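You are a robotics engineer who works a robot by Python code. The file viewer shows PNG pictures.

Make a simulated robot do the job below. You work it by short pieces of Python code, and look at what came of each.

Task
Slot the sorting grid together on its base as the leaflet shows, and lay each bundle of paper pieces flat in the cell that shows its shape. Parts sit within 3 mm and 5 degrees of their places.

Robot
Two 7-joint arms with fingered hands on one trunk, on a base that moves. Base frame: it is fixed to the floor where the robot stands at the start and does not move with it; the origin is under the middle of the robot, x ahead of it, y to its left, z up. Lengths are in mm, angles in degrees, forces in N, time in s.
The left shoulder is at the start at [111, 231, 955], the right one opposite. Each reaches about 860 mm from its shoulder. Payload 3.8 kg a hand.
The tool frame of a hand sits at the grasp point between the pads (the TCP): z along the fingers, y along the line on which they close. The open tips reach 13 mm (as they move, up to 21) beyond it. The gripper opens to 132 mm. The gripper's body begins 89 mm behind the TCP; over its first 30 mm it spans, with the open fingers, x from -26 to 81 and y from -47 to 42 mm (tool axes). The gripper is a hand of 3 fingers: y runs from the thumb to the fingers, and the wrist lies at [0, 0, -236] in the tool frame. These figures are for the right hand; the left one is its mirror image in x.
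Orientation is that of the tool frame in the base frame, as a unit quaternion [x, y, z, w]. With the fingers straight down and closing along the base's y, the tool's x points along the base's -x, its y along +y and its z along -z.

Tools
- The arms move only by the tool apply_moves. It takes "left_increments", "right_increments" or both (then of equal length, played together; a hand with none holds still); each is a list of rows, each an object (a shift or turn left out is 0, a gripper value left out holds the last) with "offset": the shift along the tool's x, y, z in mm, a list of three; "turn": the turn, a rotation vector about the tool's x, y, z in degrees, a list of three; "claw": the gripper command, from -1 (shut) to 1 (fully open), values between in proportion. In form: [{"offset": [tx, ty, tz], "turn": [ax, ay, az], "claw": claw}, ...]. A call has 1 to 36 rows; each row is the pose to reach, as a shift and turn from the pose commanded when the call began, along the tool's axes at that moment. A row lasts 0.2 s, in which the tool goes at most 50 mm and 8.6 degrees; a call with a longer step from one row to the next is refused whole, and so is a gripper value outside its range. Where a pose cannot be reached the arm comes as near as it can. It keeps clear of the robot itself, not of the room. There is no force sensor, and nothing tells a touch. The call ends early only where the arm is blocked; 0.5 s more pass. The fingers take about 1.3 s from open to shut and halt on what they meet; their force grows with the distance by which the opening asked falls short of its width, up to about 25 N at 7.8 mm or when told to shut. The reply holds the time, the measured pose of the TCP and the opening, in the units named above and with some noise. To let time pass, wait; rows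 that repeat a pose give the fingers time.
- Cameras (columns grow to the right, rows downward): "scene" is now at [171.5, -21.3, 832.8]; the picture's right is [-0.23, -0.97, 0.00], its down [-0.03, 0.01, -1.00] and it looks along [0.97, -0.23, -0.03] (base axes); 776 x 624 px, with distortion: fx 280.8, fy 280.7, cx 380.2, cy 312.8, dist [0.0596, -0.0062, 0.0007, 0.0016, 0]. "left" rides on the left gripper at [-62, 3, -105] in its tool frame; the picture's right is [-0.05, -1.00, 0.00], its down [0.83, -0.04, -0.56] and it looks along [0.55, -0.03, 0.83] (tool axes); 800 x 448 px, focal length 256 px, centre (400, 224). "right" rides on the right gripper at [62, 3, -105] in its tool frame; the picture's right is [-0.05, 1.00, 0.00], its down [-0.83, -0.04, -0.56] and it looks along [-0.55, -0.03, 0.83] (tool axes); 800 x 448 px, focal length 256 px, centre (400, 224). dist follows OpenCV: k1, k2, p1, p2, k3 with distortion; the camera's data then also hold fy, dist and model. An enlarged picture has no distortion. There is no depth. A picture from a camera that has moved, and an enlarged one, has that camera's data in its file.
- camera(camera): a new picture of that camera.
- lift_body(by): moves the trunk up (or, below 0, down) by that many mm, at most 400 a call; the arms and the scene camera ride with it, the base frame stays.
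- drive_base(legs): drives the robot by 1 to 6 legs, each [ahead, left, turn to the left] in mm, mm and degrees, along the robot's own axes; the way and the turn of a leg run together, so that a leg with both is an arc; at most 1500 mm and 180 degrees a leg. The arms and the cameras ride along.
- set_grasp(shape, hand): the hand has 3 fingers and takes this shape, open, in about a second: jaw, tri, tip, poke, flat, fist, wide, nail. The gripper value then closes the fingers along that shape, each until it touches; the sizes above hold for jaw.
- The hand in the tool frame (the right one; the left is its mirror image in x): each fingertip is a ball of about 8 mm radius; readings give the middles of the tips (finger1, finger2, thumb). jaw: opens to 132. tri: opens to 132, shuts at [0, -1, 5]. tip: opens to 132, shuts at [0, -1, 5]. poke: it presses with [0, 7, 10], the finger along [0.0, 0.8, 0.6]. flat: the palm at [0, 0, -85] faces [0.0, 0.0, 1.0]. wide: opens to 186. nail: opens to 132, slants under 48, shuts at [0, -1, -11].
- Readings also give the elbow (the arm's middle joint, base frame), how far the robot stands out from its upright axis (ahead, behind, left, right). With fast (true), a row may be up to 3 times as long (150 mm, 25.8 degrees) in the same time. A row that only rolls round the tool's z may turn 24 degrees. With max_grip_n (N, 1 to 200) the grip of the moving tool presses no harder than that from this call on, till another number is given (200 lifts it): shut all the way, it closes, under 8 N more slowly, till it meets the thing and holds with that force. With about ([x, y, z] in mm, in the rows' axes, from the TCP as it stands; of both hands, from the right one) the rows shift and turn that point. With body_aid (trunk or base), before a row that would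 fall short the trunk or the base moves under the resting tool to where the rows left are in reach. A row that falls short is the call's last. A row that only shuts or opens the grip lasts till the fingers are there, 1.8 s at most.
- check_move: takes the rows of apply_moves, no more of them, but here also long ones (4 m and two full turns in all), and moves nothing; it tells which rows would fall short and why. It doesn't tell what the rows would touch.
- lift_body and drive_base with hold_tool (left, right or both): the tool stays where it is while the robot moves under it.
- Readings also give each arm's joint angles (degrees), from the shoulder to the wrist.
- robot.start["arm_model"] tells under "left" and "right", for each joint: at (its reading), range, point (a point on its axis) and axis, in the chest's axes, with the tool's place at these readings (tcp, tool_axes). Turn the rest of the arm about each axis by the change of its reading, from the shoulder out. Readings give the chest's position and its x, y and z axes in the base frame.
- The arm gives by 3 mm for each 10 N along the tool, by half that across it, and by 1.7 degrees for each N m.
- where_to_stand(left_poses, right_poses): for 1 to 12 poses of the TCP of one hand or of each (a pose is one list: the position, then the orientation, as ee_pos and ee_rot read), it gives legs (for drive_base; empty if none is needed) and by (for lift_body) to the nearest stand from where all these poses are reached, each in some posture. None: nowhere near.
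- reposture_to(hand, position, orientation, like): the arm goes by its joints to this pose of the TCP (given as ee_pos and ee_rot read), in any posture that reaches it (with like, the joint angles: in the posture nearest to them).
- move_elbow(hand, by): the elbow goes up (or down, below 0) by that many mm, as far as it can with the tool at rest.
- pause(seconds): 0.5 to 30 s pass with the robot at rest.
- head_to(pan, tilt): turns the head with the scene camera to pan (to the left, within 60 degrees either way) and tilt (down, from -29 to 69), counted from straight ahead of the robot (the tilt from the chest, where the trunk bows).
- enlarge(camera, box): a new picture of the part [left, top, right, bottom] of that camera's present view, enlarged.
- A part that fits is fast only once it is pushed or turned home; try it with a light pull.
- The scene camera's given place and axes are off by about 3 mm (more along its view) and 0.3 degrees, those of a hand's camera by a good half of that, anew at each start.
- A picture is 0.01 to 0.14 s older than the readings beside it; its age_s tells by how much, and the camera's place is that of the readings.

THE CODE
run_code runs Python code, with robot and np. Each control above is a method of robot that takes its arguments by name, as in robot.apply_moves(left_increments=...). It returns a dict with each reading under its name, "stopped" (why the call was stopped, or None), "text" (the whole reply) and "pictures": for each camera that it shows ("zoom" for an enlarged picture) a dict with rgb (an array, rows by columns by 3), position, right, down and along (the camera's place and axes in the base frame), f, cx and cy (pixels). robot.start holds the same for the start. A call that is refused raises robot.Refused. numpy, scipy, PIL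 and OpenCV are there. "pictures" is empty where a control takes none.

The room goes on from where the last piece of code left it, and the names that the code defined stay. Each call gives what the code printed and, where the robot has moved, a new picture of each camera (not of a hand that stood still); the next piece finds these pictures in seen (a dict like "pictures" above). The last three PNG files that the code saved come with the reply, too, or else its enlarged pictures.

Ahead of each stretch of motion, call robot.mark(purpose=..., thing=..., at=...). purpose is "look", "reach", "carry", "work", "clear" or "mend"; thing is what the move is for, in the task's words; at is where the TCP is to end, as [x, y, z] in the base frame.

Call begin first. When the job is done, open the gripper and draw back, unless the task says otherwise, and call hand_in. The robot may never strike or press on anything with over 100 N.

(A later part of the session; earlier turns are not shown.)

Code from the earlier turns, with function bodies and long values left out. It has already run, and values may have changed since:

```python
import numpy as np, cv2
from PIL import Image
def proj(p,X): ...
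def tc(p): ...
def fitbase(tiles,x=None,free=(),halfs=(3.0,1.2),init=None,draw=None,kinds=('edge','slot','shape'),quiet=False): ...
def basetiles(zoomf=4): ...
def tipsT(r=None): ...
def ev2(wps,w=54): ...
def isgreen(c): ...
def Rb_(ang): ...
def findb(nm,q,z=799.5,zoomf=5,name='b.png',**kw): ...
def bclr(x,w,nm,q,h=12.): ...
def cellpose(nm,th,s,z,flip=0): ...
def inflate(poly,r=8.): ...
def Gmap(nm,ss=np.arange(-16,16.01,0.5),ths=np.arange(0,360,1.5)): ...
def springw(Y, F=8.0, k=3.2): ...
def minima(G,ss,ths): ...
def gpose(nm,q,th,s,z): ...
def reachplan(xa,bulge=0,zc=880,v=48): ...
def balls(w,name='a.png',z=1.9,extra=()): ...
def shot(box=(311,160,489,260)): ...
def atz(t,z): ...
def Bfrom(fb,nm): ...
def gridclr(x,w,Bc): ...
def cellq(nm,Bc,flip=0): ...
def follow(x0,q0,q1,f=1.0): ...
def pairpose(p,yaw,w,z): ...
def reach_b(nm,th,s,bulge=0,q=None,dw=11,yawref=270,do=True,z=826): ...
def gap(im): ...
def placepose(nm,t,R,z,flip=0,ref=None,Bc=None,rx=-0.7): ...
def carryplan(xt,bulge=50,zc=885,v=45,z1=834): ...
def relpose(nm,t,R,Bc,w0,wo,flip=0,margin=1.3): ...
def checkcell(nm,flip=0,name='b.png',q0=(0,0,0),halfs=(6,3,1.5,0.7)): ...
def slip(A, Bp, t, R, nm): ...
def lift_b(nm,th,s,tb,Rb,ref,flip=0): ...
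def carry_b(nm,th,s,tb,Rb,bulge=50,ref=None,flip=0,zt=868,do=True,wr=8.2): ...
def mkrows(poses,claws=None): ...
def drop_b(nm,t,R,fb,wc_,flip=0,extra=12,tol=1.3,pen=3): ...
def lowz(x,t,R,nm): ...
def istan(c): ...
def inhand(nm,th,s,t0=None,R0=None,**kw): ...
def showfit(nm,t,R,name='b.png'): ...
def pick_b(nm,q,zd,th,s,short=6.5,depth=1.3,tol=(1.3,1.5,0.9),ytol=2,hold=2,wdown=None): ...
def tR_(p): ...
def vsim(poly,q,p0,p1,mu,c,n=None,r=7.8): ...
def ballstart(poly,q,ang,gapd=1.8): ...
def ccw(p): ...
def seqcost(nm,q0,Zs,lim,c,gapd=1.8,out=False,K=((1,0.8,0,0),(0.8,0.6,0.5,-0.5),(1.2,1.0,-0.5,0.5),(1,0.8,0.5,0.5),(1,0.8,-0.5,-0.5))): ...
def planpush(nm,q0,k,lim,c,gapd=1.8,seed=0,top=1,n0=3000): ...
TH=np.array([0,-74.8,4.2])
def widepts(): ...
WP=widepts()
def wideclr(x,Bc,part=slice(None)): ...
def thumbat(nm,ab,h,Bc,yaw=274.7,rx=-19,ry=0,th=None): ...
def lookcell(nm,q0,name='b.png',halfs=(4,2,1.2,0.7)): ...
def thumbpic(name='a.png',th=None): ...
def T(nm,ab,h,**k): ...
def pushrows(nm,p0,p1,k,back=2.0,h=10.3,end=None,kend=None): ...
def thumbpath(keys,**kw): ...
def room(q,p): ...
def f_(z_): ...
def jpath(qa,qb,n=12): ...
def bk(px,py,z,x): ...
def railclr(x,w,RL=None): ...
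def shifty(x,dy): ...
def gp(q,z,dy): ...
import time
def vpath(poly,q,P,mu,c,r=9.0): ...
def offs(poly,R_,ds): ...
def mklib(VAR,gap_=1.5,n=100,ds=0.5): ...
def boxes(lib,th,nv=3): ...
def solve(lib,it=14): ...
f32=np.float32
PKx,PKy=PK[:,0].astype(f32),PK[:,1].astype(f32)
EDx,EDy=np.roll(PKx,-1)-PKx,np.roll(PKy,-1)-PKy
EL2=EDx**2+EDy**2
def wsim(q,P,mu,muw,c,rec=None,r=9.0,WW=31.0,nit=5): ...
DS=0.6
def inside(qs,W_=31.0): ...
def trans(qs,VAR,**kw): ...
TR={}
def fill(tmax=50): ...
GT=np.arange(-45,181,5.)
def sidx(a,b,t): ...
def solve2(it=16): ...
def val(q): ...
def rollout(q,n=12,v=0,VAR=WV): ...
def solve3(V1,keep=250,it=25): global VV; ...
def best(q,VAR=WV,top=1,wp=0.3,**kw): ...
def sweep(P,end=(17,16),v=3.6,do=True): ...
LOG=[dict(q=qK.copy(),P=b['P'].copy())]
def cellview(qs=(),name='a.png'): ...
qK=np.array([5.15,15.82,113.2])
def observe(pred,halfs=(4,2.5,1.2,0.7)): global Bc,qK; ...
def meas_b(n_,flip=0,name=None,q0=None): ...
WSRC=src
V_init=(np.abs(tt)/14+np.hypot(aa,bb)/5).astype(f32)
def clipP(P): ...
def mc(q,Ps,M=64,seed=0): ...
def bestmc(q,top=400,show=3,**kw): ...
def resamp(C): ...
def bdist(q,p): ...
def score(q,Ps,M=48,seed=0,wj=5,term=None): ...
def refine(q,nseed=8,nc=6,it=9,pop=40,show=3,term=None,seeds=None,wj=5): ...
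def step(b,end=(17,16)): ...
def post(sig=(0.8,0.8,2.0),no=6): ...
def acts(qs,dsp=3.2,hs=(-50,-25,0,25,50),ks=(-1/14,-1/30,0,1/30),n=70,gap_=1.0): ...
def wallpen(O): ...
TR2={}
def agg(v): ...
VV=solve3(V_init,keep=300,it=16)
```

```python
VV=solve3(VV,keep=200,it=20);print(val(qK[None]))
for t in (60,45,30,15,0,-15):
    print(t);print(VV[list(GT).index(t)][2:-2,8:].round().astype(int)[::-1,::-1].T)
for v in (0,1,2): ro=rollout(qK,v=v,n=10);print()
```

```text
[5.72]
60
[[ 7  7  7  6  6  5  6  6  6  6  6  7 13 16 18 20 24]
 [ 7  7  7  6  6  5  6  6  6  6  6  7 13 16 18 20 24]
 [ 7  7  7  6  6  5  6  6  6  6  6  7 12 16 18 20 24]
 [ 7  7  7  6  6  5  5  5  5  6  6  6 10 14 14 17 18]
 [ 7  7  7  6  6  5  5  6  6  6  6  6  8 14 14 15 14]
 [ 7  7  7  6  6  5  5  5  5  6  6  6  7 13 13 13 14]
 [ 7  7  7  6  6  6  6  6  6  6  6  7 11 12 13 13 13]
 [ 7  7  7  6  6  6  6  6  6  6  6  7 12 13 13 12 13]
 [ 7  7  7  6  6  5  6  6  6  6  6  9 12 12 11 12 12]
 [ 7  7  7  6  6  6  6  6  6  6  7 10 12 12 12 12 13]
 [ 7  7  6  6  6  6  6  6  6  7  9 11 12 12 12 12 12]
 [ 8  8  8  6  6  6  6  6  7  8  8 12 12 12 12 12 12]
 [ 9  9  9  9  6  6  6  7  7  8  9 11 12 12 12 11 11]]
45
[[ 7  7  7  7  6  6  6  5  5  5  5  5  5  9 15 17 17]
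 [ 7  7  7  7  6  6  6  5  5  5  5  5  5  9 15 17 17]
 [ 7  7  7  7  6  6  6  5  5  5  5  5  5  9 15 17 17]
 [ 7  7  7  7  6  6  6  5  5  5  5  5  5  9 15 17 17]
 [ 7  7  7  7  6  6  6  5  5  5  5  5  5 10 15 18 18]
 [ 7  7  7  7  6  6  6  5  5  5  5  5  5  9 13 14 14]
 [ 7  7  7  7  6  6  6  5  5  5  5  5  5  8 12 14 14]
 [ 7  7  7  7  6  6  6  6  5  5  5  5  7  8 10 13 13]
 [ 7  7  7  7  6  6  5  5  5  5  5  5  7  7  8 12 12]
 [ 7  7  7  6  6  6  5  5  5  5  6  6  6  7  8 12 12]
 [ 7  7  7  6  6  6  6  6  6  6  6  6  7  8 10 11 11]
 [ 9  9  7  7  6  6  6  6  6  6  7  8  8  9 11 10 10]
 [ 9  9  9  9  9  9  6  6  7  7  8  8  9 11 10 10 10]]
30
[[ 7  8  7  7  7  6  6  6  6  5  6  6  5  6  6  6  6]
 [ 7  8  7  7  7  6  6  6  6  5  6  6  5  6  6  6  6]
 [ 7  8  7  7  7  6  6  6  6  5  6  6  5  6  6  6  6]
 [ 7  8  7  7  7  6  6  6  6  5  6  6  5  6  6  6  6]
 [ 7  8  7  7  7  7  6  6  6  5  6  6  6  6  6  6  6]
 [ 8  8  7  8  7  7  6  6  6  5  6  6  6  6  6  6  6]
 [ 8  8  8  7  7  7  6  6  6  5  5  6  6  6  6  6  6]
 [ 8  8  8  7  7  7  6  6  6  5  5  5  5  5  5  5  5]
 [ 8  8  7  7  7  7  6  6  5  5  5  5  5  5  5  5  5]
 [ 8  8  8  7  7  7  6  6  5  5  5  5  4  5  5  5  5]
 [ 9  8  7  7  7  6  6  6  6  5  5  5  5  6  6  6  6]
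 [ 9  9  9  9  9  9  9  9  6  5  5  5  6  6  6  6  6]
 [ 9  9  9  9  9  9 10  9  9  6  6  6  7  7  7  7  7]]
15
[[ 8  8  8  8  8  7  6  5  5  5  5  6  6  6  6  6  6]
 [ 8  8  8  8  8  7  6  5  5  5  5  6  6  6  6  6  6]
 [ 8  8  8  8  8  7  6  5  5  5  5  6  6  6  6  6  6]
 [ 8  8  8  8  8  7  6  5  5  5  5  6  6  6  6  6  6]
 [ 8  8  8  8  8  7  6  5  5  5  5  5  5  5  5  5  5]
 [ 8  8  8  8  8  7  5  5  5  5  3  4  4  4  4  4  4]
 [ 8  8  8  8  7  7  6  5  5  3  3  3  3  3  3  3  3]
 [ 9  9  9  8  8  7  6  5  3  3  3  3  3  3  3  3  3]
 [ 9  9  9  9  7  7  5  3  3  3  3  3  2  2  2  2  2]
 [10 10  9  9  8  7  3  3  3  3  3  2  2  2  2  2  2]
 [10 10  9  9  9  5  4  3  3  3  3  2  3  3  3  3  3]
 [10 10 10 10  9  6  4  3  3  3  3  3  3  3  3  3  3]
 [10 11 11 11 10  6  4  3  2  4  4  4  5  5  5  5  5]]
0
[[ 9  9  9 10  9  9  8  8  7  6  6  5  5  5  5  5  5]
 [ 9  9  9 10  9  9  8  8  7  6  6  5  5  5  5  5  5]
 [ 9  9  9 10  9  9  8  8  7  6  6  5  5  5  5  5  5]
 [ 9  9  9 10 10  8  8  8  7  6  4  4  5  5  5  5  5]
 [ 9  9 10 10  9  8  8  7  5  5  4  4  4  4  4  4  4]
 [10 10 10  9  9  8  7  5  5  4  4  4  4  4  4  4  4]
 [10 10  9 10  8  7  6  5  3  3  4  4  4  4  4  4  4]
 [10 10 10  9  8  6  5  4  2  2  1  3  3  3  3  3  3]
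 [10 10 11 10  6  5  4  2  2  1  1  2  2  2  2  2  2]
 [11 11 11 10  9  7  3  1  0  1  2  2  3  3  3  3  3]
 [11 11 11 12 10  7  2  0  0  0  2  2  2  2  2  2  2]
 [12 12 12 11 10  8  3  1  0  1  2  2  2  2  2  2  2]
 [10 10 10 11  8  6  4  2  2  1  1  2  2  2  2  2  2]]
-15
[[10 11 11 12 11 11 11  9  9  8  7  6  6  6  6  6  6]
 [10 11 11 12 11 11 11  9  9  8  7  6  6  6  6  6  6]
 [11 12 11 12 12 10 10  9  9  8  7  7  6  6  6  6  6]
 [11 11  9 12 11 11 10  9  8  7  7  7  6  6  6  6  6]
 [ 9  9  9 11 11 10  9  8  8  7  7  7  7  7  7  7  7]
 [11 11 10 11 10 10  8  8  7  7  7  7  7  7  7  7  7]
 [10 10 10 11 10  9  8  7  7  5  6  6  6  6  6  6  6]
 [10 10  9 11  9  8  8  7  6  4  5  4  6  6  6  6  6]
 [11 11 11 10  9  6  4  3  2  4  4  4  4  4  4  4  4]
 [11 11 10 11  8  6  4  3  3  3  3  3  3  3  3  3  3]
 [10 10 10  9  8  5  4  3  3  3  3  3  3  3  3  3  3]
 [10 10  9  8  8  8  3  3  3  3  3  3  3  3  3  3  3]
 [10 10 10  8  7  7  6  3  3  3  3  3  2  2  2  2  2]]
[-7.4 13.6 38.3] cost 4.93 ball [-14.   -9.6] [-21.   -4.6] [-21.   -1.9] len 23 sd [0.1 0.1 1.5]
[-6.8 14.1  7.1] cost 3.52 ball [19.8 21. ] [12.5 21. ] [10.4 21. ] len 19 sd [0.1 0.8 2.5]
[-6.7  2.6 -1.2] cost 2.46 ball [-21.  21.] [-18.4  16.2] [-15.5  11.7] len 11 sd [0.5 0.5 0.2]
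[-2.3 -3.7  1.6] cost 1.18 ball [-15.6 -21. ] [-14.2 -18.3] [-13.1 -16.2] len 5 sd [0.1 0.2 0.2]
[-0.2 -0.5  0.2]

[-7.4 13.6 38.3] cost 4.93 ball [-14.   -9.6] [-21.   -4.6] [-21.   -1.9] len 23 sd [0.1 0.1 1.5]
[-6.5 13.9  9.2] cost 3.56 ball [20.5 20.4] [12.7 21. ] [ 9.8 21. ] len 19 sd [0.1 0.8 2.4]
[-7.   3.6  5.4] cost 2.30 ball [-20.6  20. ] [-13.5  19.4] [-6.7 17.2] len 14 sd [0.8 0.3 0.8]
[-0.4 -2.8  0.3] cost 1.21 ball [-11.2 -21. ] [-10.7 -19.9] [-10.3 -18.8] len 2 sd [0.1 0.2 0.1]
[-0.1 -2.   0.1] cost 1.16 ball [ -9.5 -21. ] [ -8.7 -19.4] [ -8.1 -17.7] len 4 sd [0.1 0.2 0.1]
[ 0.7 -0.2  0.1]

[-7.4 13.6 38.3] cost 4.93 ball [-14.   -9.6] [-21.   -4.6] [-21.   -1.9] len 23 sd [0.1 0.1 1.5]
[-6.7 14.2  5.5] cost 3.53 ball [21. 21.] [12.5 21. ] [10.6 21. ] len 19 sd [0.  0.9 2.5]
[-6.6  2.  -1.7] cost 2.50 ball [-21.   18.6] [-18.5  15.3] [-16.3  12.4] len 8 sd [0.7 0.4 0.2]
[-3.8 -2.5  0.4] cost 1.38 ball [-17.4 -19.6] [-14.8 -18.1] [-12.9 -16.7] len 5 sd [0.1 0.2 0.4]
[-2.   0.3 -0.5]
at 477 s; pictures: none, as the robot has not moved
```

```python
def mc(q,Ps,M=64,seed=0):
    rg=np.random.default_rng(seed);c_=rg.uniform(19,26,M);mu=np.where(rg.random(M)<0.12,rg.uniform(0.3,0.6,M),rg.uniform(0.05,0.3,M));muw=rg.uniform(0.35,1.0,M);e=rg.normal(0,0.8,(2,M))
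    n=max(len(P) for P in Ps);A=np.stack([np.vstack([P,np.repeat(P[-1:],n+1-len(P),0)]) for P in map(clipP,Ps)],2)
    Pall=(A[:,:,:,None]+e[None,:,None,:]).reshape(n+1,2,-1).astype(f32);q=inside(np.array([q],float))[0];K_=len(Ps)
    return wsim(np.tile(np.r_[q[:2],np.radians(q[2])],(K_*M,1)),Pall,np.tile(mu,K_),np.tile(muw,K_),np.tile(c_,K_),rec=[n])[:,0].reshape(K_,M,4)
def score(q,Ps,M=48,seed=0,wj=5,term=None):
    O=mc(q,Ps,M,seed);jam=np.maximum(O[...,3]-0.8,0)
    return np.array([1+len(P)*DS/90+1.5*max(10.2-bdist(q,P[0])[0],0) for P in Ps])+(term or val)(O[...,:3]).mean(1)+wj*jam.mean(1),O
cands=refine(qK,show=6,nc=5,it=9)
```

```text
6.22 [[7.0, -6.0], [7.4, -3.5], [11.2, -0.5], [12.5, -0.1], [13.2, 0.7]] -> [-5.  14.6 49.8] sd [0.5 0.3 2.7] P(jam) 0.00
6.25 [[7.0, -6.2], [8.3, -5.3], [9.2, -2.8], [9.5, -2.5], [13.3, 1.1]] -> [-4.9 14.7 50.5] sd [0.6 0.4 2.8] P(jam) 0.00
6.26 [[12.7, -6.5], [9.4, -2.9], [13.0, 0.6], [13.3, 0.9], [14.1, 0.1]] -> [-5.1 14.6 49.5] sd [0.7 0.4 2.8] P(jam) 0.00
6.27 [[1.3, -7.7], [3.6, -5.5], [4.9, -3.8], [8.8, -1.0], [9.2, -0.9]] -> [-5.1 14.7 49.9] sd [0.4 0.5 3.4] P(jam) 0.00
6.28 [[-0.6, -7.6], [1.9, -6.9], [3.7, -4.4], [4.1, -3.8], [9.4, -0.7]] -> [-5.2 14.7 49.9] sd [0.4 0.4 3.2] P(jam) 0.00
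6.46 [[-19.3, -11.5], [-20.9, -6.6], [-18.6, -6.2], [-21.0, -5.6], [-20.2, -9.3]] -> [-8.8 13.  24.4] sd [0.9 0.1 3.3] P(jam) 0.03
at 477 s; pictures: none, as the robot has not moved
```

```python
def mcshow(q,P):
    O=mc(q,[P],M=600,seed=5)[0];print('   MC ->',np.median(O[:,:3],0).round(1),'sd',O[:,:3].std(0).round(1),'P(jam>1) %.2f  P(>1.5) %.2f'%((O[:,3]>1).mean(),(O[:,3]>1.5).mean()),'V %.1f'%val(O[:,:3]).mean())
for q_ in (qK,np.array([-5,14.6,50.])):
    ro=rollout(q_,n=8)
    for q1_,b_ in ro:mcshow(q1_,b_['P'])
    print()
```

```text
[-7.4 13.6 38.3] cost 4.93 ball [-14.   -9.6] [-21.   -4.6] [-21.   -1.9] len 23 sd [0.1 0.1 1.5]
[-6.8 14.1  7.1] cost 3.52 ball [19.8 21. ] [12.5 21. ] [10.4 21. ] len 19 sd [0.1 0.8 2.5]
[-6.7  2.6 -1.2] cost 2.46 ball [-21.  21.] [-18.4  16.2] [-15.5  11.7] len 11 sd [0.5 0.5 0.2]
[-2.3 -3.7  1.6] cost 1.18 ball [-15.6 -21. ] [-14.2 -18.3] [-13.1 -16.2] len 5 sd [0.1 0.2 0.2]
[-0.2 -0.5  0.2]
   MC -> [-6.6 14.1  6.7] sd [0.3 0.3 3. ] P(jam>1) 0.04  P(>1.5) 0.00 V 3.8
   MC -> [-6.7  3.3  1.9] sd [ 1.3  1.6 10.5] P(jam>1) 0.14  P(>1.5) 0.09 V 2.7
   MC -> [-2.2 -3.6  1.3] sd [0.5 0.7 0.8] P(jam>1) 0.00  P(>1.5) 0.00 V 1.3
   MC -> [-0.2 -0.4  0.2] sd [0.4 0.6 0.5] P(jam>1) 0.00  P(>1.5) 0.00 V 0.2

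[-5.  14.6 50. ] cost 4.98 ball [-18.6 -14.3] [-21.   -6.4] [-21.   -1.6] len 29 sd [0.2 0.1 1.6]
[-6.8 14.2  6.6] cost 3.56 ball [20.5 19.4] [12.9 21. ] [10.5 21. ] len 19 sd [0.1 0.9 2.4]
[-6.8  2.7 -1.6] cost 2.46 ball [-21.  21.] [-18.9  16.1] [-15.3  12.1] len 11 sd [0.6 0.4 0.2]
[-2.4 -3.5  1.5] cost 1.16 ball [-14.3 -21. ] [-13.3 -18.2] [-12.  -16.1] len 5 sd [0.1 0.2 0.3]
[-0.3  0.2  0.2]
   MC -> [-6.3 14.1  6.6] sd [1.9 0.3 3.4] P(jam>1) 0.01  P(>1.5) 0.00 V 4.0
   MC -> [-6.8  3.4  1.6] sd [ 1.3  1.7 10.4] P(jam>1) 0.15  P(>1.5) 0.09 V 2.7
   MC -> [-2.1 -3.4  1. ] sd [0.6 0.7 0.9] P(jam>1) 0.00  P(>1.5) 0.00 V 1.3
   MC -> [-0.3  0.3  0.3] sd [0.3 0.7 0.5] P(jam>1) 0.01  P(>1.5) 0.00 V 0.2
at 477 s; pictures: none, as the robot has not moved
```

```python
b=best(qK)[0];P=b['P'];n_=P[0]-P[3];P=np.vstack([P[0]+np.array([0.2,-0.9]),P]);b['P']=resamp(P);print(bdist(qK,b['P'][0]));mcshow(qK,b['P'])
b['N']=np.array([[-6.6,14.1,6.7]]*3)
step(b,end=(18,17))
```

```text
[11.01]
   MC -> [-7.  14.8 10.5] sd [0.4 0.3 3.4] P(jam>1) 0.94  P(>1.5) 0.19 V 4.3
8 5 8 wall clr 1.0 (122, np.float64(0.0), array([  20.,  107., -129.,   64.,   46.,   64.,   30.]))
t 482.0 stop None | meas [907.22 606.1  848.6  364.35 -17.3   -0.01] | err [ 0.17 -0.07 -1.61 -0.15 -0.   -0.01] | w 131.8 | q [  18.  107. -127.   65.   45.   64.   30.] elb [ 762.  479. 1251.] clr 149 chest z 1184
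base fit n 182 mad 0.016 | centre [928.42 524.57 800.91] yaw 4.397 tilt [ 1.41 -0.23] {} {'edge': 103, 'kite': 59, 'rect': 10, 'slot': 10}
kite fit n 66 of 73 mad 0.05 mean edge 0.07 change [  3.04   1.96   0.03   0.01  -0.01 -14.7    0.03]
kite at [879.06 673.63 810.66] angle -3.60
==> kite [-3.81 16.4  -8.  ] cell [884.12 657.57   4.4 ] z 799.5
expected [[-6.6, 14.1, 6.7], [-6.6, 14.1, 6.7], [-6.6, 14.1, 6.7]]
at 482 s; pictures: scene, left, b.png
```

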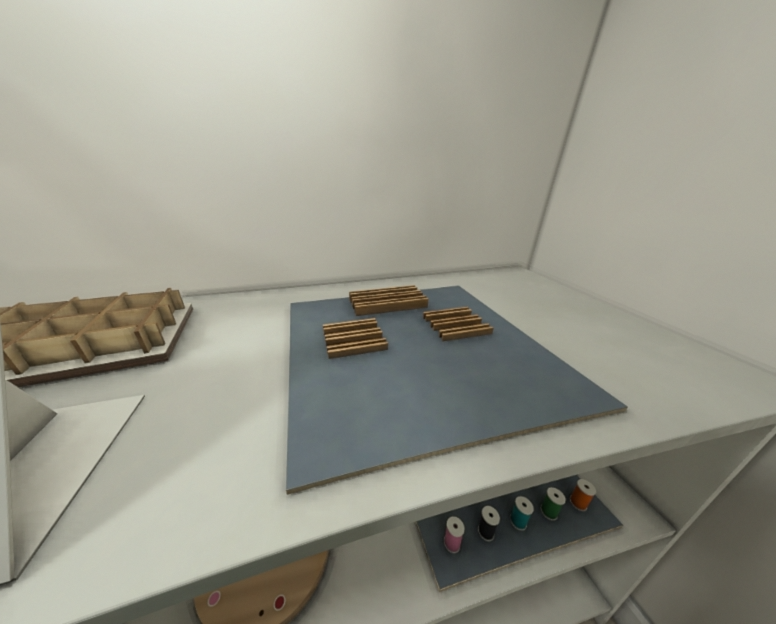

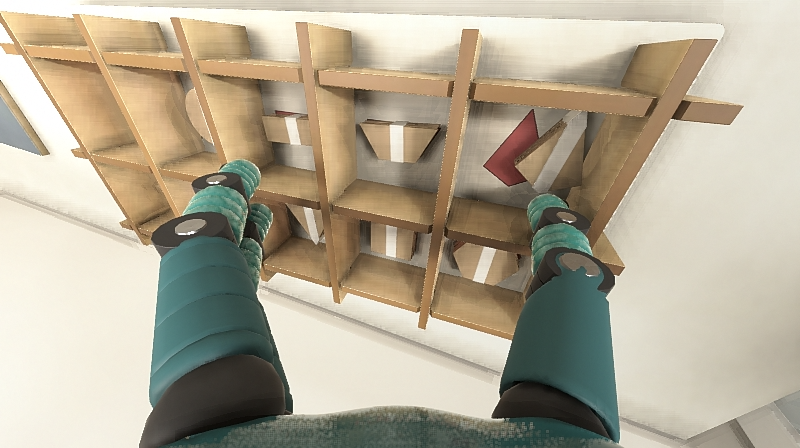

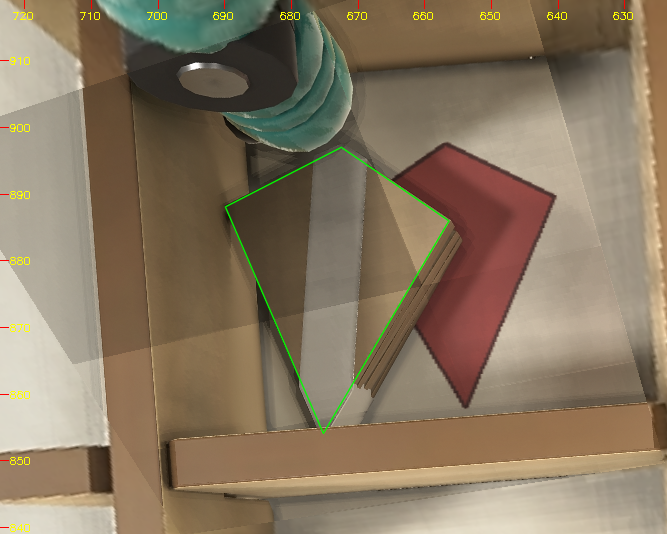

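```python
fb=fitbase(basetiles(),halfs=(3,1.2))
for n_ in ('square','hexagon','trapezoid','rectangle'):meas_b(n_,180 if n_=='rectangle' else 0)
print(val(qK[None]))
```

```text
base fit n 177 mad 0.014 | centre [928.46 524.55 800.45] yaw 4.389 tilt [ 1.   -0.16] {} {'edge': 104, 'kite': 61, 'rect': 10, 'slot': 2}
square fit n 68 of 90 mad 0.05 mean edge -0.04 change [-2.85 -0.07 -0.15  0.03  0.    0.49 -0.01]
square at [954.33 594.48 811.9 ] angle 4.58
==> square [-2.85 -0.26  0.19] was [ 0.  -0.2 -0.3] top 11.1
hexagon fit n 83 of 94 mad 0.06 mean edge -0.21 change [-0.83  0.32 -0.22 -0.02  0.03  0.25 -0.02]
hexagon at [951.85 661.19 811.64] angle 3.34
==> hexagon [-0.22 -1.56 -1.05] was [ 0.6 -1.9 -1.3] top 11.0
trapezoid fit n 64 of 64 mad 0.04 mean edge 0.02 change [-0.04 -0.09  0.1  -0.02  0.01  0.25 -0.  ]
trapezoid at [888.55 590.14 810.97] angle 6.76
==> trapezoid [-0.78  0.45  2.37] was [-0.74  0.54  2.12] top 11.3
rectangle fit n 44 of 62 mad 0.08 mean edge 0.08 change [-0.4   0.85  0.05 -0.02  0.02  0.94  0.04]
rectangle at [895.4  520.38 811.11] angle 187.08
==> rectangle [ 0.72 -1.64  2.69] was [ 0.29 -0.81  1.75] top 11.3
[6.7]
at 482 s; pictures: hexagon.png, trapezoid.png, rectangle.png
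```

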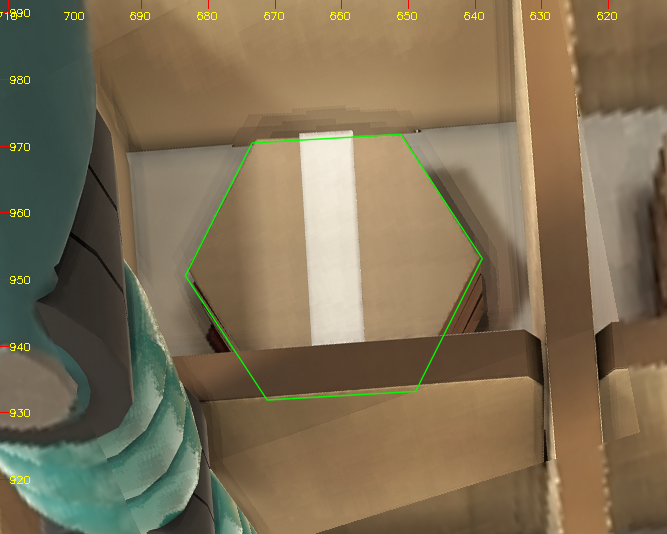

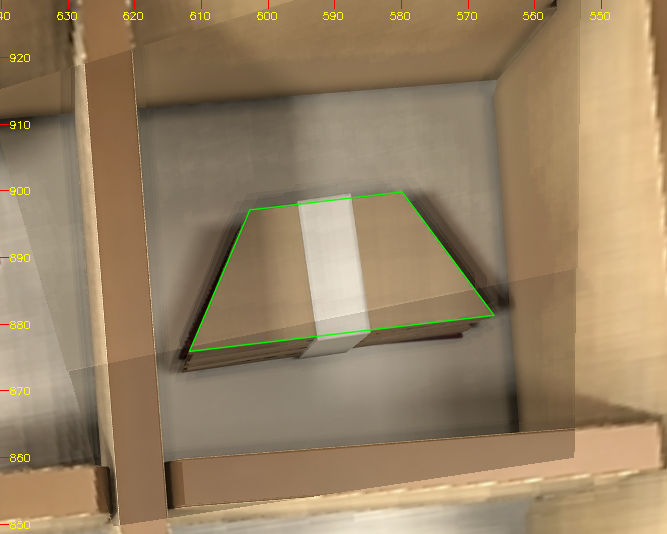

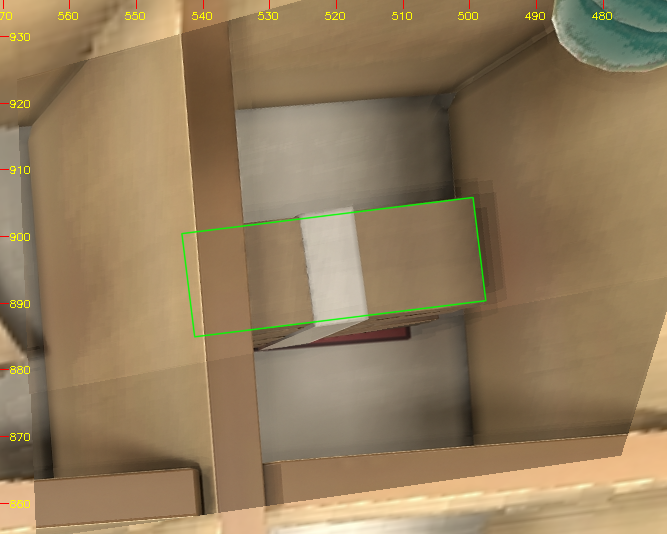

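```python
ro=rollout(qK,n=8)
for q1_,b_ in ro:mcshow(q1_,resamp(b_['P']))
seeds=[resamp(np.array(c,float)) for c in ([[21,21],[20,14],[17,8]],[[21,21],[16,19],[12,18]],[[21,21],[18,16],[12,15]],[[21,21],[20,10],[19,0]],[[21,21],[17,17],[14,10]])]
c1=refine(qK,show=5,nc=5,it=9,seeds=seeds);print();c2=refine(qK,show=5,nc=5,it=9)
```

```text
[-3.8 16.4 -8. ] cost 6.46 ball [ -2.5 -10.7] [ 2.6 -9.1] [ 8.  -9.5] len 11 sd [1.6 0.4 3.6]
[ 0.1 13.7  9.7] cost 5.21 ball [20.7 -3.6] [20.8  6. ] [21.  14.5] len 19 sd [0.4 0.3 2.7]
[-5.3 14.1  5.6] cost 3.53 ball [21.  20.5] [12.5 21. ] [10.4 21. ] len 19 sd [0.  0.9 2.6]
[-6.6  2.3 -1. ] cost 2.47 ball [-21.  21.] [-18.4  16.3] [-15.4  11.8] len 11 sd [0.5 0.5 0.2]
[-2.4 -3.7  1.5] cost 1.20 ball [-15.7 -21. ] [-14.3 -18.3] [-13.2 -16.2] len 5 sd [0.1 0.2 0.2]
[-0.3 -0.5  0.1]
   MC -> [-0.8 13.8 10.1] sd [1.9 1.  8. ] P(jam>1) 0.08  P(>1.5) 0.00 V 5.5
   MC -> [-5.3 14.1  5.8] sd [0.9 0.5 3.7] P(jam>1) 0.00  P(>1.5) 0.00 V 4.3
   MC -> [-7.9  4.4 -1.5] sd [1.1 1.9 7. ] P(jam>1) 0.84  P(>1.5) 0.23 V 2.9
   MC -> [-2.4 -3.7  1.3] sd [0.5 0.7 0.8] P(jam>1) 0.00  P(>1.5) 0.00 V 1.4
   MC -> [-0.3 -0.4  0.1] sd [0.4 0.6 0.5] P(jam>1) 0.00  P(>1.5) 0.00 V 0.2
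9.04 [[21.0, 20.6], [19.7, 20.6], [19.3, 20.6], [17.4, 20.3], [17.9, 20.6]] -> [-6.3 15.6 -8.6] sd [0.6 0.4 0.9] P(jam) 0.02
9.06 [[21.0, 20.6], [20.7, 20.6], [18.9, 20.6], [19.4, 20.6], [17.4, 20.3]] -> [-6.5 15.5 -8.7] sd [0.6 0.7 1.3] P(jam) 0.02
9.06 [[21.0, 20.6], [20.1, 20.6], [20.7, 20.2], [20.7, 20.2], [17.4, 20.6]] -> [-6.4 15.5 -8.6] sd [0.6 0.6 1.2] P(jam) 0.02
9.11 [[21.0, 20.6], [19.6, 20.5], [20.1, 18.8], [17.9, 18.5], [18.6, 17.6]] -> [-6.4 15.4 -9.2] sd [0.6 0.5 1.1] P(jam) 0.02
9.28 [[21.0, 20.6], [20.1, 20.5], [21.0, 12.3], [19.3, 11.8], [20.0, 11.0]] -> [ -6.6  15.1 -10.5] sd [0.6 0.6 1.3] P(jam) 0.02

6.61 [[-4.3, -10.4], [-1.7, -8.4], [1.2, -8.5], [6.4, -7.9], [7.7, -9.0]] -> [ 0.8 13.5 12.3] sd [1.5 0.5 5.2] P(jam) 0.03
6.61 [[-8.3, -7.5], [-5.2, -8.8], [-1.0, -8.5], [1.0, -8.7], [5.5, -8.1]] -> [ 0.8 13.6 12.9] sd [1.7 0.6 6. ] P(jam) 0.01
6.64 [[-8.4, -8.1], [-1.2, -8.7], [6.4, -7.9], [7.2, -8.4], [11.0, -10.8]] -> [ 1.1 13.5 12.3] sd [1.4 0.5 4.9] P(jam) 0.01
6.65 [[-4.5, -9.7], [2.9, -8.4], [3.1, -8.9], [6.1, -8.4], [10.2, -9.4]] -> [ 1.1 13.5 12.5] sd [1.9 0.7 6.4] P(jam) 0.02
7.01 [[20.6, 5.1], [20.7, 7.5], [18.8, 7.6], [18.6, 7.3], [16.8, 8.9]] -> [-7.4 15.1 -0.2] sd [ 0.5  1.3 10.1] P(jam) 0.25
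at 482 s; pictures: none, as the robot has not moved
```

```python
def wsim(q,P,mu,muw,c,rec=None,r=8.5,WW=31.7,nit=8):
    """as before, with warm-started contact forces; the 4th figure is the worst squeeze (1 = about 20 times the floor's drag)"""
    x,y,th=[np.array(q[:,i],f32) for i in range(3)];N=len(x);ic=f32(1)/np.asarray(c,f32)**2;mu=np.asarray(mu,f32);muw=np.asarray(muw,f32)
    jam=np.zeros(N,f32);out=[];rec=set(range(1,len(P))) if rec is None else set(rec);LAM=np.zeros((3,2,N),f32);ar=np.arange(N);was=np.zeros(N,bool)
    def ball(bn,bt,Mnn,Mtt,Mnt,det,mu):
        fn=(Mtt*bn-Mnt*bt)/det;ft=(Mnn*bt-Mnt*bn)/det;sl=np.abs(ft)>mu*fn;sg=np.sign(ft)*mu;fs=bn/np.maximum(Mnn+Mnt*sg,f32(0.2));act=bn>0
        return np.where(sl,fs,fn)*act,np.where(sl,fs*sg,ft)*act
    for k_ in range(len(P)-1):
        px,py=P[k_];dx,dy=P[k_+1]-P[k_];cs,sn=np.cos(th),np.sin(th);lx=cs*(px-x)+sn*(py-y);ly=-sn*(px-x)+cs*(py-y)
        for j in range(4):
            t=np.clip(((lx-PKx[j])*EDx[j]+(ly-PKy[j])*EDy[j])/EL2[j],0,1);cx=PKx[j]+EDx[j]*t;cy=PKy[j]+EDy[j]*t;d2=(cx-lx)**2+(cy-ly)**2
            if j==0:Cx,Cy,D=cx,cy,d2
            else:m=d2<D;Cx=np.where(m,cx,Cx);Cy=np.where(m,cy,Cy);D=np.minimum(D,d2)
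        D=np.sqrt(D)+f32(1e-6);rx=cs*Cx-sn*Cy;ry=sn*Cx+cs*Cy;nx=(x+rx-px)/D;ny=(y+ry-py)/D;g=D-f32(r)
        vx=cs[:,None]*PKx-sn[:,None]*PKy;vy=sn[:,None]*PKx+cs[:,None]*PKy
        sa=np.where(2*x+vx.max(1)+vx.min(1)>0,f32(1),f32(-1));sb=np.where(2*y+vy.max(1)+vy.min(1)>0,f32(1),f32(-1))
        ja=(vx*sa[:,None]).argmax(1);jb=(vy*sb[:,None]).argmax(1);ax,ay,bx,by=vx[ar,ja],vy[ar,ja],vx[ar,jb],vy[ar,jb]
        ga=f32(WW)-sa*(x+ax);gb=f32(WW)-sb*(y+by)
        vn=nx*dx+ny*dy;need=vn-g;fr=np.clip(need/np.maximum(vn,f32(1e-6)),0,1);vt=(-ny*dx+nx*dy)*fr
        rn=rx*ny-ry*nx;rt=rx*nx+ry*ny;Mnn=1+rn*rn*ic;Mtt=1+rt*rt*ic;Mnt=rn*rt*ic;det=Mnn*Mtt-Mnt**2
        fn,ft=ball(need,vt,Mnn,Mtt,Mnt,det,mu);ux=nx*fn-ny*ft;uy=ny*fn+nx*ft;w=(rn*fn+rt*ft)*ic
        hit=(sa*(ux-w*ay)>ga)|(sb*(uy+w*bx)>gb);i=np.nonzero(hit)[0]
        if len(i):
            S_=lambda v:v[i] if np.ndim(v) else v;ic_=S_(ic);z0=np.zeros(len(i),f32);Cs=[];L0=LAM[:,:,i]*was[i];U_=[z0,z0,z0]
            for n_,(nx_,ny_,rx_,ry_,bn,bt,m_) in enumerate(((nx[i],ny[i],rx[i],ry[i],need[i],vt[i],S_(mu)),(-sa[i],z0,ax[i],ay[i],-ga[i],z0,S_(muw)),(z0,-sb[i],bx[i],by[i],-gb[i],z0,S_(muw)))):
                rn_=rx_*ny_-ry_*nx_;rt_=rx_*nx_+ry_*ny_;a1=1+rn_*rn_*ic_;a2=1+rt_*rt_*ic_;a3=rn_*rt_*ic_;d1,d2=L0[n_];Cs.append([nx_,ny_,rn_,rt_,a1,a2,a3,a1*a2-a3*a3,bn,bt,m_,d1,d2])
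                U_=[U_[0]+nx_*d1-ny_*d2,U_[1]+ny_*d1+nx_*d2,U_[2]+(rn_*d1+rt_*d2)*ic_]
            for it in range(nit):
                for C in Cs:
                    nx_,ny_,rn_,rt_,a1,a2,a3,dt,bn,bt,m_,ln,lt=C
                    en=bn-(nx_*U_[0]+ny_*U_[1]+rn_*U_[2])+a1*ln+a3*lt;et=bt-(-ny_*U_[0]+nx_*U_[1]+rt_*U_[2])+a3*ln+a2*lt
                    l1,l2=ball(en,et,a1,a2,a3,dt,m_);d1,d2=l1-ln,l2-lt;C[11],C[12]=l1,l2
                    U_=[U_[0]+nx_*d1-ny_*d2,U_[1]+ny_*d1+nx_*d2,U_[2]+(rn_*d1+rt_*d2)*ic_]
            ux[i],uy[i],w[i]=U_
            for n_ in range(3):LAM[n_,0,i],LAM[n_,1,i]=np.clip(Cs[n_][11],0,60),np.clip(Cs[n_][12],-60,60)
            jam[i]=np.maximum(jam[i],np.minimum(LAM[0,0,i]/f32(20),3))
        was=hit;x=x+ux;y=y+uy;th=th+w
        if k_+1 in rec:out.append(np.stack([x,y,np.degrees(th),jam],1))
    return np.stack(out,1)
Pf2=resamp([[20.5,-16.7],[20.6,-13],[19.4,-9.7],[17.7,-6.5],[15.3,-3.8]])
for q_,P_,obs in [(L['q'],resamp(L['P']),L['q1']) for L in LOG]+[(np.array([5.15,15.3,113.2]),Pf2,'jam')]:
    print('seen',obs if isinstance(obs,str) else obs.round(1));mcshow(q_,P_)
q_=np.array([[-5.3,14.1,np.radians(5.6)]]);P_=resamp([[21,20.5],[10.4,20.6]])[:,:,None].astype(f32)
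for nit in (4,8,30,200):print(nit,[wsim(q_,P_,0.15,m,22,rec=[len(P_)-1],nit=nit)[0,0].round(1) for m in (0.4,0.8)])
```

```text
seen [  5.2  15.8 113.2]
   MC -> [ 2.8 13.3 95.6] sd [10.7  2.4 36.4] P(jam>1) 0.93  P(>1.5) 0.84 V 10.3
seen [ 8.8 14.  90.7]
   MC -> [  9.4  15.2 118.6] sd [ 1.3  1.  16. ] P(jam>1) 0.89  P(>1.5) 0.73 V 9.9
seen [-7.4 13.6 38.3]
   MC -> [-5.6 13.9 42.2] sd [1.1 0.3 3.4] P(jam>1) 0.04  P(>1.5) 0.03 V 5.2
seen [-3.8 16.4 -8. ]
   MC -> [-10.4  13.1  29. ] sd [0.1 0.  0.3] P(jam>1) 1.00  P(>1.5) 1.00 V 5.7
seen jam
   MC -> [ 0.4 13.9 98.4] sd [1.4 0.3 4.8] P(jam>1) 0.18  P(>1.5) 0.14 V 7.2
4 [array([ -7.4,   5.5, -13.8,   1.7], dtype=float32), array([ -7.4,   5.5, -13.8,   1.7], dtype=float32)]
8 [array([ -7.5,   5.3, -14.3,   3. ], dtype=float32), array([ -7.5,   5.3, -14.3,   3. ], dtype=float32)]
30 [array([ -7.5,   5. , -15. ,   3. ], dtype=float32), array([ -7.5,   5. , -15. ,   3. ], dtype=float32)]
200 [array([ -7.7,   4.6, -16. ,   3. ], dtype=float32), array([ -7.7,   4.6, -16. ,   3. ], dtype=float32)]
at 482 s; pictures: none, as the robot has not moved
```

```python
wsimR=wsim;exec(WSRC);wsim.__defaults__=(None,8.5,31.7,5,0);wsimS=wsim
def mc1(sim,q,Ps,M=64,seed=0):
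    rg=np.random.default_rng(seed);c_=rg.uniform(19,26,M);mu=rg.uniform(0.05,0.35,M);muw=rg.uniform(0.35,1.0,M);e=rg.normal(0,0.8,(2,M))
    n=max(len(P) for P in Ps);A=np.stack([np.vstack([P,np.repeat(P[-1:],n+1-len(P),0)]) for P in map(clipP,Ps)],2)
    Pall=(A[:,:,:,None]+e[None,:,None,:]).reshape(n+1,2,-1).astype(f32);q=inside(np.array([q],float))[0];K_=len(Ps)
    return sim(np.tile(np.r_[q[:2],np.radians(q[2])],(K_*M,1)),Pall,np.tile(mu,K_),np.tile(muw,K_),np.tile(c_,K_),rec=[n])[:,0].reshape(K_,M,4)
def both(q,C):
    P=resamp(C);q=np.array(q,float);s_=''
    for nme,sim in (('soft',wsimS),('rigid',wsimR)):
        O=mc1(sim,q,[P],M=400,seed=5)[0];s_+='%s %s sd %s jam %.2f | '%(nme,np.median(O[:,:3],0).round(1),O[:,:3].std(0).round(1),(O[:,3]>1).mean())
    print(q,np.round(C,1).tolist(),'gap %.1f'%bdist(q,P[0])[0],'\n    ',s_);return np.median(O[:,:3],0)
both(qK,[[-4.3,-10.4],[-1.7,-8.4],[1.2,-8.5],[6.4,-7.9],[7.7,-9.0]])
both(qK,[[-7,-7.5],[0,-7.5],[7,-7.5]])
both(qK,[[-8,-5.8],[-2,-5],[3,-4.5]])
both(qK,[[-8,-5.8],[-2,-4],[1,-3.5]])
both(qK,[[-8,-5.8],[-4,-5],[0,-5]])
for q_ in ([0.8,13.5,12],[2.5,13.3,18]):
    both(q_,[[21,-8],[21,14.5]]);both(q_,[[21,-8],[21,19]])
q_=[-5.3,14.1,5.6]
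both(q_,[[21,20.6],[17.3,20],[17.8,12],[17,2],[15,-4]])
both(q_,[[21,20.6],[16.5,20],[17,12],[16,2],[14,-4]])
```

```text
[-3.81 16.4  -8.  ] [[-4.3, -10.4], [-1.7, -8.4], [1.2, -8.5], [6.4, -7.9], [7.7, -9.0]] gap 10.9 
     soft [ 0.7 13.6 12.3] sd [1.4 0.5 5. ] jam 0.03 | rigid [ 2.4 13.5 12.9] sd [1.6 0.5 5.2] jam 0.21 | 
[-3.81 16.4  -8.  ] [[-7.0, -7.5], [0.0, -7.5], [7.0, -7.5]] gap 10.1 
     soft [ 2.  13.7 16.4] sd [1.1 0.3 3.8] jam 0.03 | rigid [ 3.6 13.3 16.6] sd [1.4 0.2 4.5] jam 0.36 | 
[-3.81 16.4  -8.  ] [[-8.0, -5.8], [-2.0, -5.0], [3.0, -4.5]] gap 9.3 
     soft [ 2.9 16.  12.1] sd [1.9 0.7 3.3] jam 0.94 | rigid [ 3.9 13.3 17.7] sd [0.9 0.1 2.9] jam 1.00 | 
[-3.81 16.4  -8.  ] [[-8.0, -5.8], [-2.0, -4.0], [1.0, -3.5]] gap 9.3 
     soft [ 2.7 17.   7.2] sd [2.  0.9 3.5] jam 0.99 | rigid [ 2.8 13.5 14.1] sd [0.9 0.2 2.8] jam 1.00 | 
[-3.81 16.4  -8.  ] [[-8.0, -5.8], [-4.0, -5.0], [0.0, -5.0]] gap 9.3 
     soft [ 1.2 15.8  6.1] sd [1.4 0.7 2.4] jam 0.67 | rigid [ 1.7 13.7 10.8] sd [1.  0.3 3.2] jam 0.95 | 
[ 0.8 13.5 12. ] [[21.0, -8.0], [21.0, 14.5]] gap 11.1 
     soft [-5.1 14.   7.7] sd [0.9 0.4 3.8] jam 0.00 | rigid [-5.1 14.   7.6] sd [0.9 0.7 5.6] jam 0.01 | 
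[ 0.8 13.5 12. ] [[21, -8], [21, 19]] gap 11.1 
     soft [-5.4 14.   7.7] sd [0.8 0.4 3.9] jam 0.00 | rigid [-5.4 14.   7.7] sd [0.8 0.8 5.7] jam 0.01 | 
[ 2.5 13.3 18. ] [[21.0, -8.0], [21.0, 14.5]] gap 9.7 
     soft [-4.9 13.8  9.9] sd [ 0.9  0.3 16. ] jam 0.05 | rigid [-5.  13.9  8.4] sd [1.  0.8 6. ] jam 0.03 | 
[ 2.5 13.3 18. ] [[21, -8], [21, 19]] gap 9.7 
     soft [-5.2 13.8 10.2] sd [ 0.8  0.3 16.7] jam 0.05 | rigid [-5.3 13.9  8.6] sd [0.8 0.8 6.1] jam 0.03 | 
[-5.3 14.1  5.6] [[21.0, 20.6], [17.3, 20.0], [17.8, 12.0], [17.0, 2.0], [15.0, -4.0]] gap 9.6 
     soft [ -9.3   0.3 -26.4] sd [0.5 1.6 3.5] jam 0.00 | rigid [ -9.3   0.3 -26.5] sd [0.5 1.2 3. ] jam 0.01 | 
[-5.3 14.1  5.6] [[21.0, 20.6], [16.5, 20.0], [17.0, 12.0], [16.0, 2.0], [14.0, -4.0]] gap 9.6 
     soft [-10.   -1.2 -29.5] sd [0.6 1.7 2.4] jam 0.03 | rigid [-10.   -0.9 -29.7] sd [0.7 1.1 3. ] jam 0.01 |
at 482 s; pictures: none, as the robot has not moved
```

```python
C=[[-4.6,-10.4],[-1.7,-8.4],[1.2,-8.5],[6.4,-8.2],[7.7,-9.3],[9.5,-12],[17,-12],[21,-8],[21,17]]
both(qK,C)
C2=[[-4.6,-10.4],[-2.2,-8.2],[1.2,-8.2],[6.6,-8.4],[7.5,-9.5],[9.5,-12.5],[17,-12.5],[21,-8],[21,17]]
both(qK,C2)
O=mc1(wsimR,qK,[resamp(C)],M=1000,seed=2)[0];print(np.percentile(O[:,:3],[5,25,50,75,95],axis=0).round(1),(O[:,3]>2.5).mean())
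sweep(resamp(C),end=(18,17),v=4.2,do=False)
```

```text
[-3.81 16.4  -8.  ] [[-4.6, -10.4], [-1.7, -8.4], [1.2, -8.5], [6.4, -8.2], [7.7, -9.3], [9.5, -12.0], [17.0, -12.0], [21.0, -8.0], [21.0, 17.0]] gap 11.1 
     soft [-5.3 14.1  6.1] sd [0.9 0.6 5.5] jam 0.01 | rigid [-5.3 14.5  2.8] sd [ 3.7  1.1 19.4] jam 0.16 | 
[-3.81 16.4  -8.  ] [[-4.6, -10.4], [-2.2, -8.2], [1.2, -8.2], [6.6, -8.4], [7.5, -9.5], [9.5, -12.5], [17.0, -12.5], [21.0, -8.0], [21.0, 17.0]] gap 11.1 
     soft [-5.4 14.2  5.4] sd [0.8 0.6 6. ] jam 0.01 | rigid [-5.3 14.5  2.9] sd [ 3.4  1.2 18.4] jam 0.12 | 
[[ -6.6  13.8 -12.9]
 [ -5.9  14.1  -5.2]
 [ -5.3  14.6   2.2]
 [ -4.7  15.7   6.1]
 [ -3.6  17.1  10.4]] 0.084
8 14 4 wall clr 1.0 (133, np.float64(0.0), array([  18.,  107., -127.,   65.,   45.,   64.,   30.]))
at 482 s; pictures: scene
```

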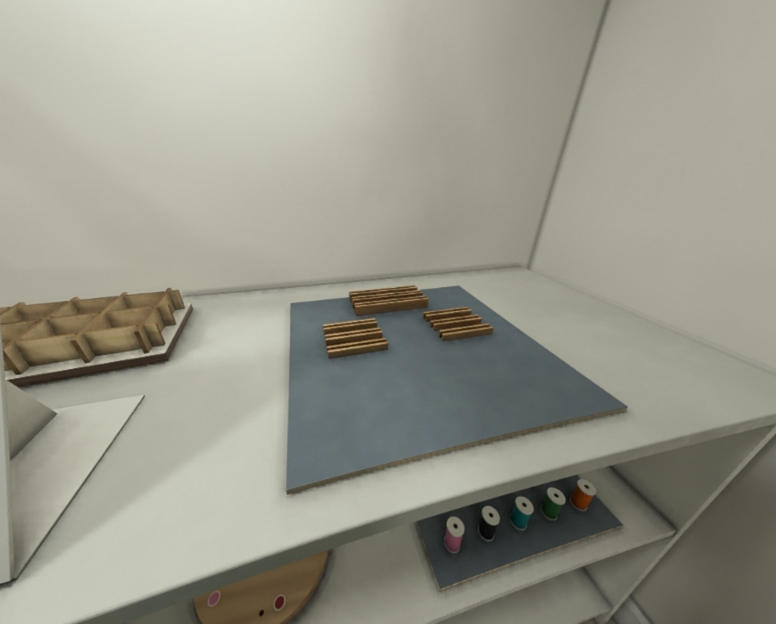

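```python
C=[[-4.8,-10.3],[-2.4,-8.2],[1.2,-8.2],[6.6,-8.4],[9.5,-8.8]]
m_=both(qK,C)
step(dict(P=resamp(C),N=np.array([m_]*3)),end=(18,12))
```

```text
[-3.81 16.4  -8.  ] [[-4.8, -10.3], [-2.4, -8.2], [1.2, -8.2], [6.6, -8.4], [9.5, -8.8]] gap 11.1 
     soft [ 1.5 13.5 13.7] sd [1.2 0.4 4.5] jam 0.01 | rigid [ 2.3 13.5 12.8] sd [1.4 0.4 4.5] jam 0.09 | 
8 5 6 wall clr 4.0 (133, np.float64(0.0), array([  20.,  108., -127.,   66.,   44.,   63.,   30.]))
t 486.3 stop None | meas [906.64 601.07 850.1  364.48 -17.28  -0.03] | err [-0.01  0.11 -0.18 -0.02  0.02 -0.03] | w 131.4 | q [  18.  108. -125.   66.   44.   63.   31.] elb [ 757.  477. 1256.] clr 150 chest z 1184
base fit n 178 mad 0.013 | centre [928.23 524.18 800.18] yaw 4.372 tilt [ 1.39 -0.22] {} {'edge': 110, 'kite': 48, 'rect': 11, 'slot': 9}
kite fit n 54 of 73 mad 0.03 mean edge -0.01 change [ 4.36 -1.85 -0.   -0.01  0.   11.44 -0.01]
kite at [889.99 670.4  809.93] angle 28.58
==> kite [ 6.99 12.71 24.21] cell [883.98 657.2    4.37] z 798.8
expected [[2.299999952316284, 13.5, 12.800000190734863], [2.299999952316284, 13.5, 12.800000190734863], [2.299999952316284, 13.5, 12.800000190734863]]
at 486 s; pictures: scene, left, b.png
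```

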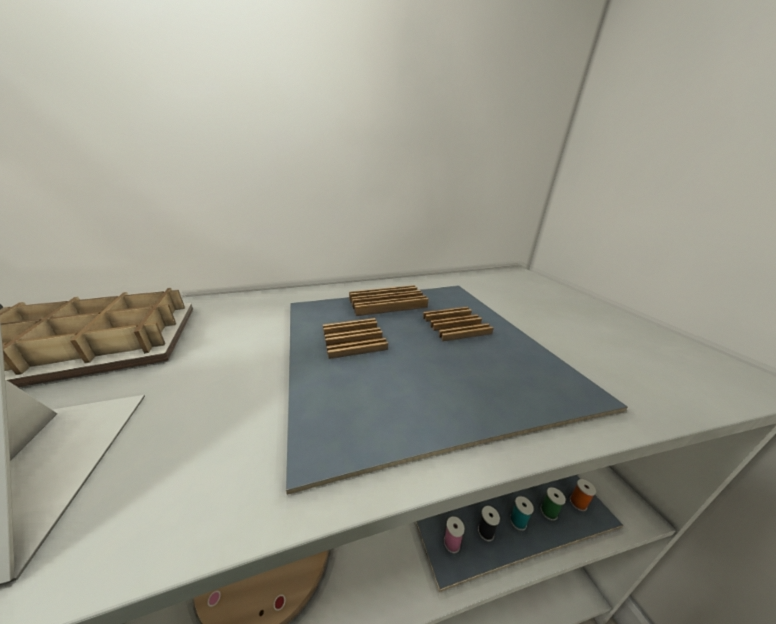

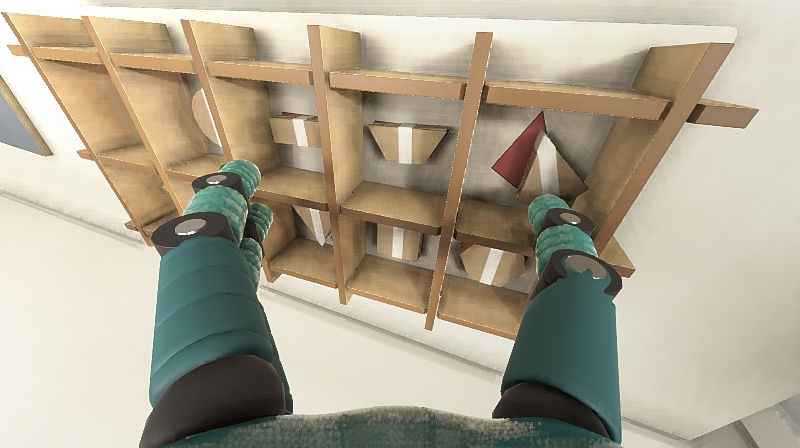

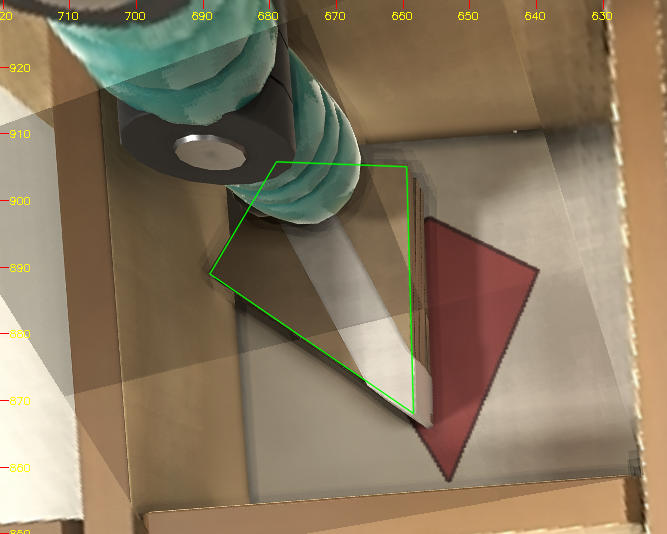

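```python
z_=robot.enlarge(camera='left',box=[480,180,630,264])['pictures']['zoom'];c=tc(z_);im=z_['rgb'].copy()
def circ(p,r_,col):
    d=p-c['position'];L=np.linalg.norm(d);d/=L;e1=np.cross(d,[0,0,1.]);e1/=np.linalg.norm(e1);e2=np.cross(d,e1);t=np.linspace(0,6.29,90)[:,None]
    uv=proj(c,p+r_*(np.cos(t)*e1+np.sin(t)*e2));cv2.polylines(im,[np.round(uv*16).astype(np.int32)],True,col,1,cv2.LINE_AA,4)
circ(TH,8,(255,0,0));circ(TH,9,(255,255,0));circ(TH,0.3,(255,0,0))
for p in WP[:35]:
    if p[3]==3:circ(p[:3],3,(0,0,255));print(p)
Image.fromarray(im).save('a.png');print(tipsT())
```

```text
[  0.  -80.8   6.2   3. ]
[[-12.2  73.7   4.8]
 [ 11.7  73.9   5.1]
 [ -0.6 -74.9   4.2]]
at 486 s; pictures: a.png
```

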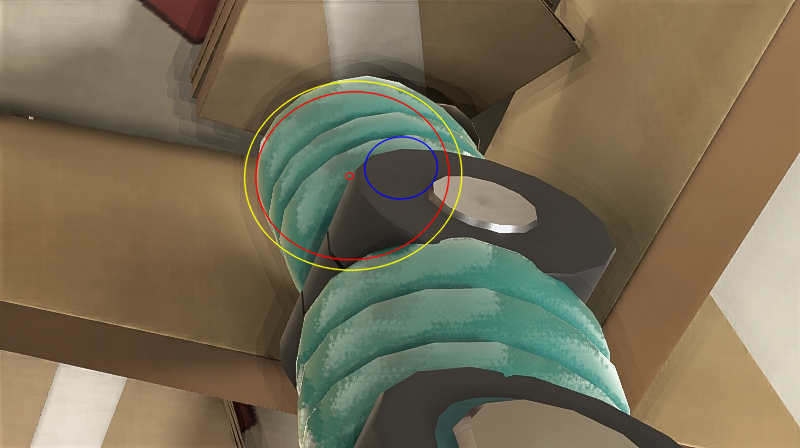

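```python
rg=np.random.default_rng(1);N=30000
PAR=dict(c=rg.uniform(14,30,N),mu=rg.uniform(0.0,0.8,N),muw=rg.uniform(0.0,1.1,N),r=rg.uniform(8,11.5,N))
def post(sim,key,sig=(0.9,0.9,2.5),no=8):
    lw=np.zeros(N)
    for L in LOG:
        if key not in L:
            lk=np.zeros(N);Pp=resamp(L['P'])
            for i in range(no):
                e=rg.normal(0,0.9,(2,N));q0_=np.tile(np.r_[L['q'][:2],np.radians(L['q'][2])],(N,1))
                o=sim(q0_,(Pp[:,:,None]+e[None]).astype(f32),PAR['mu'],PAR['muw'],PAR['c'],rec=[len(Pp)-1],r=PAR['r'],WW=31.9)[:,0]
                lk+=1/(1+(((o[:,:3]-L['q1'])/sig)**2).sum(1)/6)**4.5/no
            L[key]=lk
        w=L[key]/L[key].sum();i=rg.choice(N,3000,p=w);print('  %.4f'%L[key].mean(),{k_:np.percentile(v[i],[10,50,90]).round(2).tolist() for k_,v in PAR.items()})
        lw+=np.log(L[key]+1e-4*L[key].max())
    w=np.exp(lw-lw.max());w/=w.sum();i=rg.choice(N,3000,p=w)
    print({k_:np.percentile(v[i],[10,50,90]).round(2).tolist() for k_,v in PAR.items()},'ess %.0f'%(1/(w**2).sum()));return i
t0=time.time();post(wsimS,'kS');print(time.time()-t0)
ro=rollout(qK,n=9)
```

```text
0.0179 {'c': [16.85, 23.76, 28.88], 'mu': [0.03, 0.11, 0.2], 'muw': [0.08, 0.42, 0.93], 'r': [8.12, 8.7, 9.79]}
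  0.0412 {'c': [16.7, 22.96, 28.66], 'mu': [0.1, 0.24, 0.41], 'muw': [0.07, 0.39, 0.93], 'r': [8.26, 9.16, 10.53]}
  0.0171 {'c': [19.71, 25.06, 28.86], 'mu': [0.01, 0.08, 0.22], 'muw': [0.17, 0.58, 0.99], 'r': [8.93, 10.19, 11.17]}
  0.0053 {'c': [15.27, 20.17, 27.57], 'mu': [0.08, 0.36, 0.7], 'muw': [0.04, 0.23, 0.62], 'r': [10.38, 11.13, 11.44]}
  0.0039 {'c': [17.71, 23.44, 28.31], 'mu': [0.01, 0.05, 0.12], 'muw': [0.25, 0.63, 0.99], 'r': [9.63, 10.71, 11.36]}
{'c': [18.77, 20.39, 22.22], 'mu': [0.03, 0.05, 0.12], 'muw': [0.16, 0.22, 0.31], 'r': [9.58, 10.32, 10.71]} ess 14
74.06542181968689
[ 7.  12.7 24.2] cost 6.96 ball [17.5 -9.2] [21.  -1.4] [21.   1.3] len 19 sd [0.6 0.5 2.8]
[ 7.6 16.3 59.1] cost 5.88 ball [  0.1 -13.8] [-16.1  -7.3] [-21.   -0.9] len 35 sd [1.  0.2 2.1]
[-4.7 14.3  6.6] cost 4.75 ball [17.6  1.6] [15.8  1.2] [14.1  0.9] len 4 sd [0.7 0.1 0.4]
[-6.1 14.3  5.1] cost 3.53 ball [20.7 20.3] [12.3 21. ] [10.4 21. ] len 19 sd [0.  0.9 2.6]
[-6.7  2.4 -1.3] cost 2.47 ball [-21.  21.] [-18.9  16.1] [-15.2  12.1] len 11 sd [0.6 0.4 0.2]
[-2.5 -3.6  1.5] cost 1.20 ball [-15.8 -20.9] [-14.5 -18.2] [-13.3 -16.1] len 5 sd [0.1 0.2 0.2]
[-0.4 -0.4  0.1]
at 486 s; pictures: none, as the robot has not moved
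```

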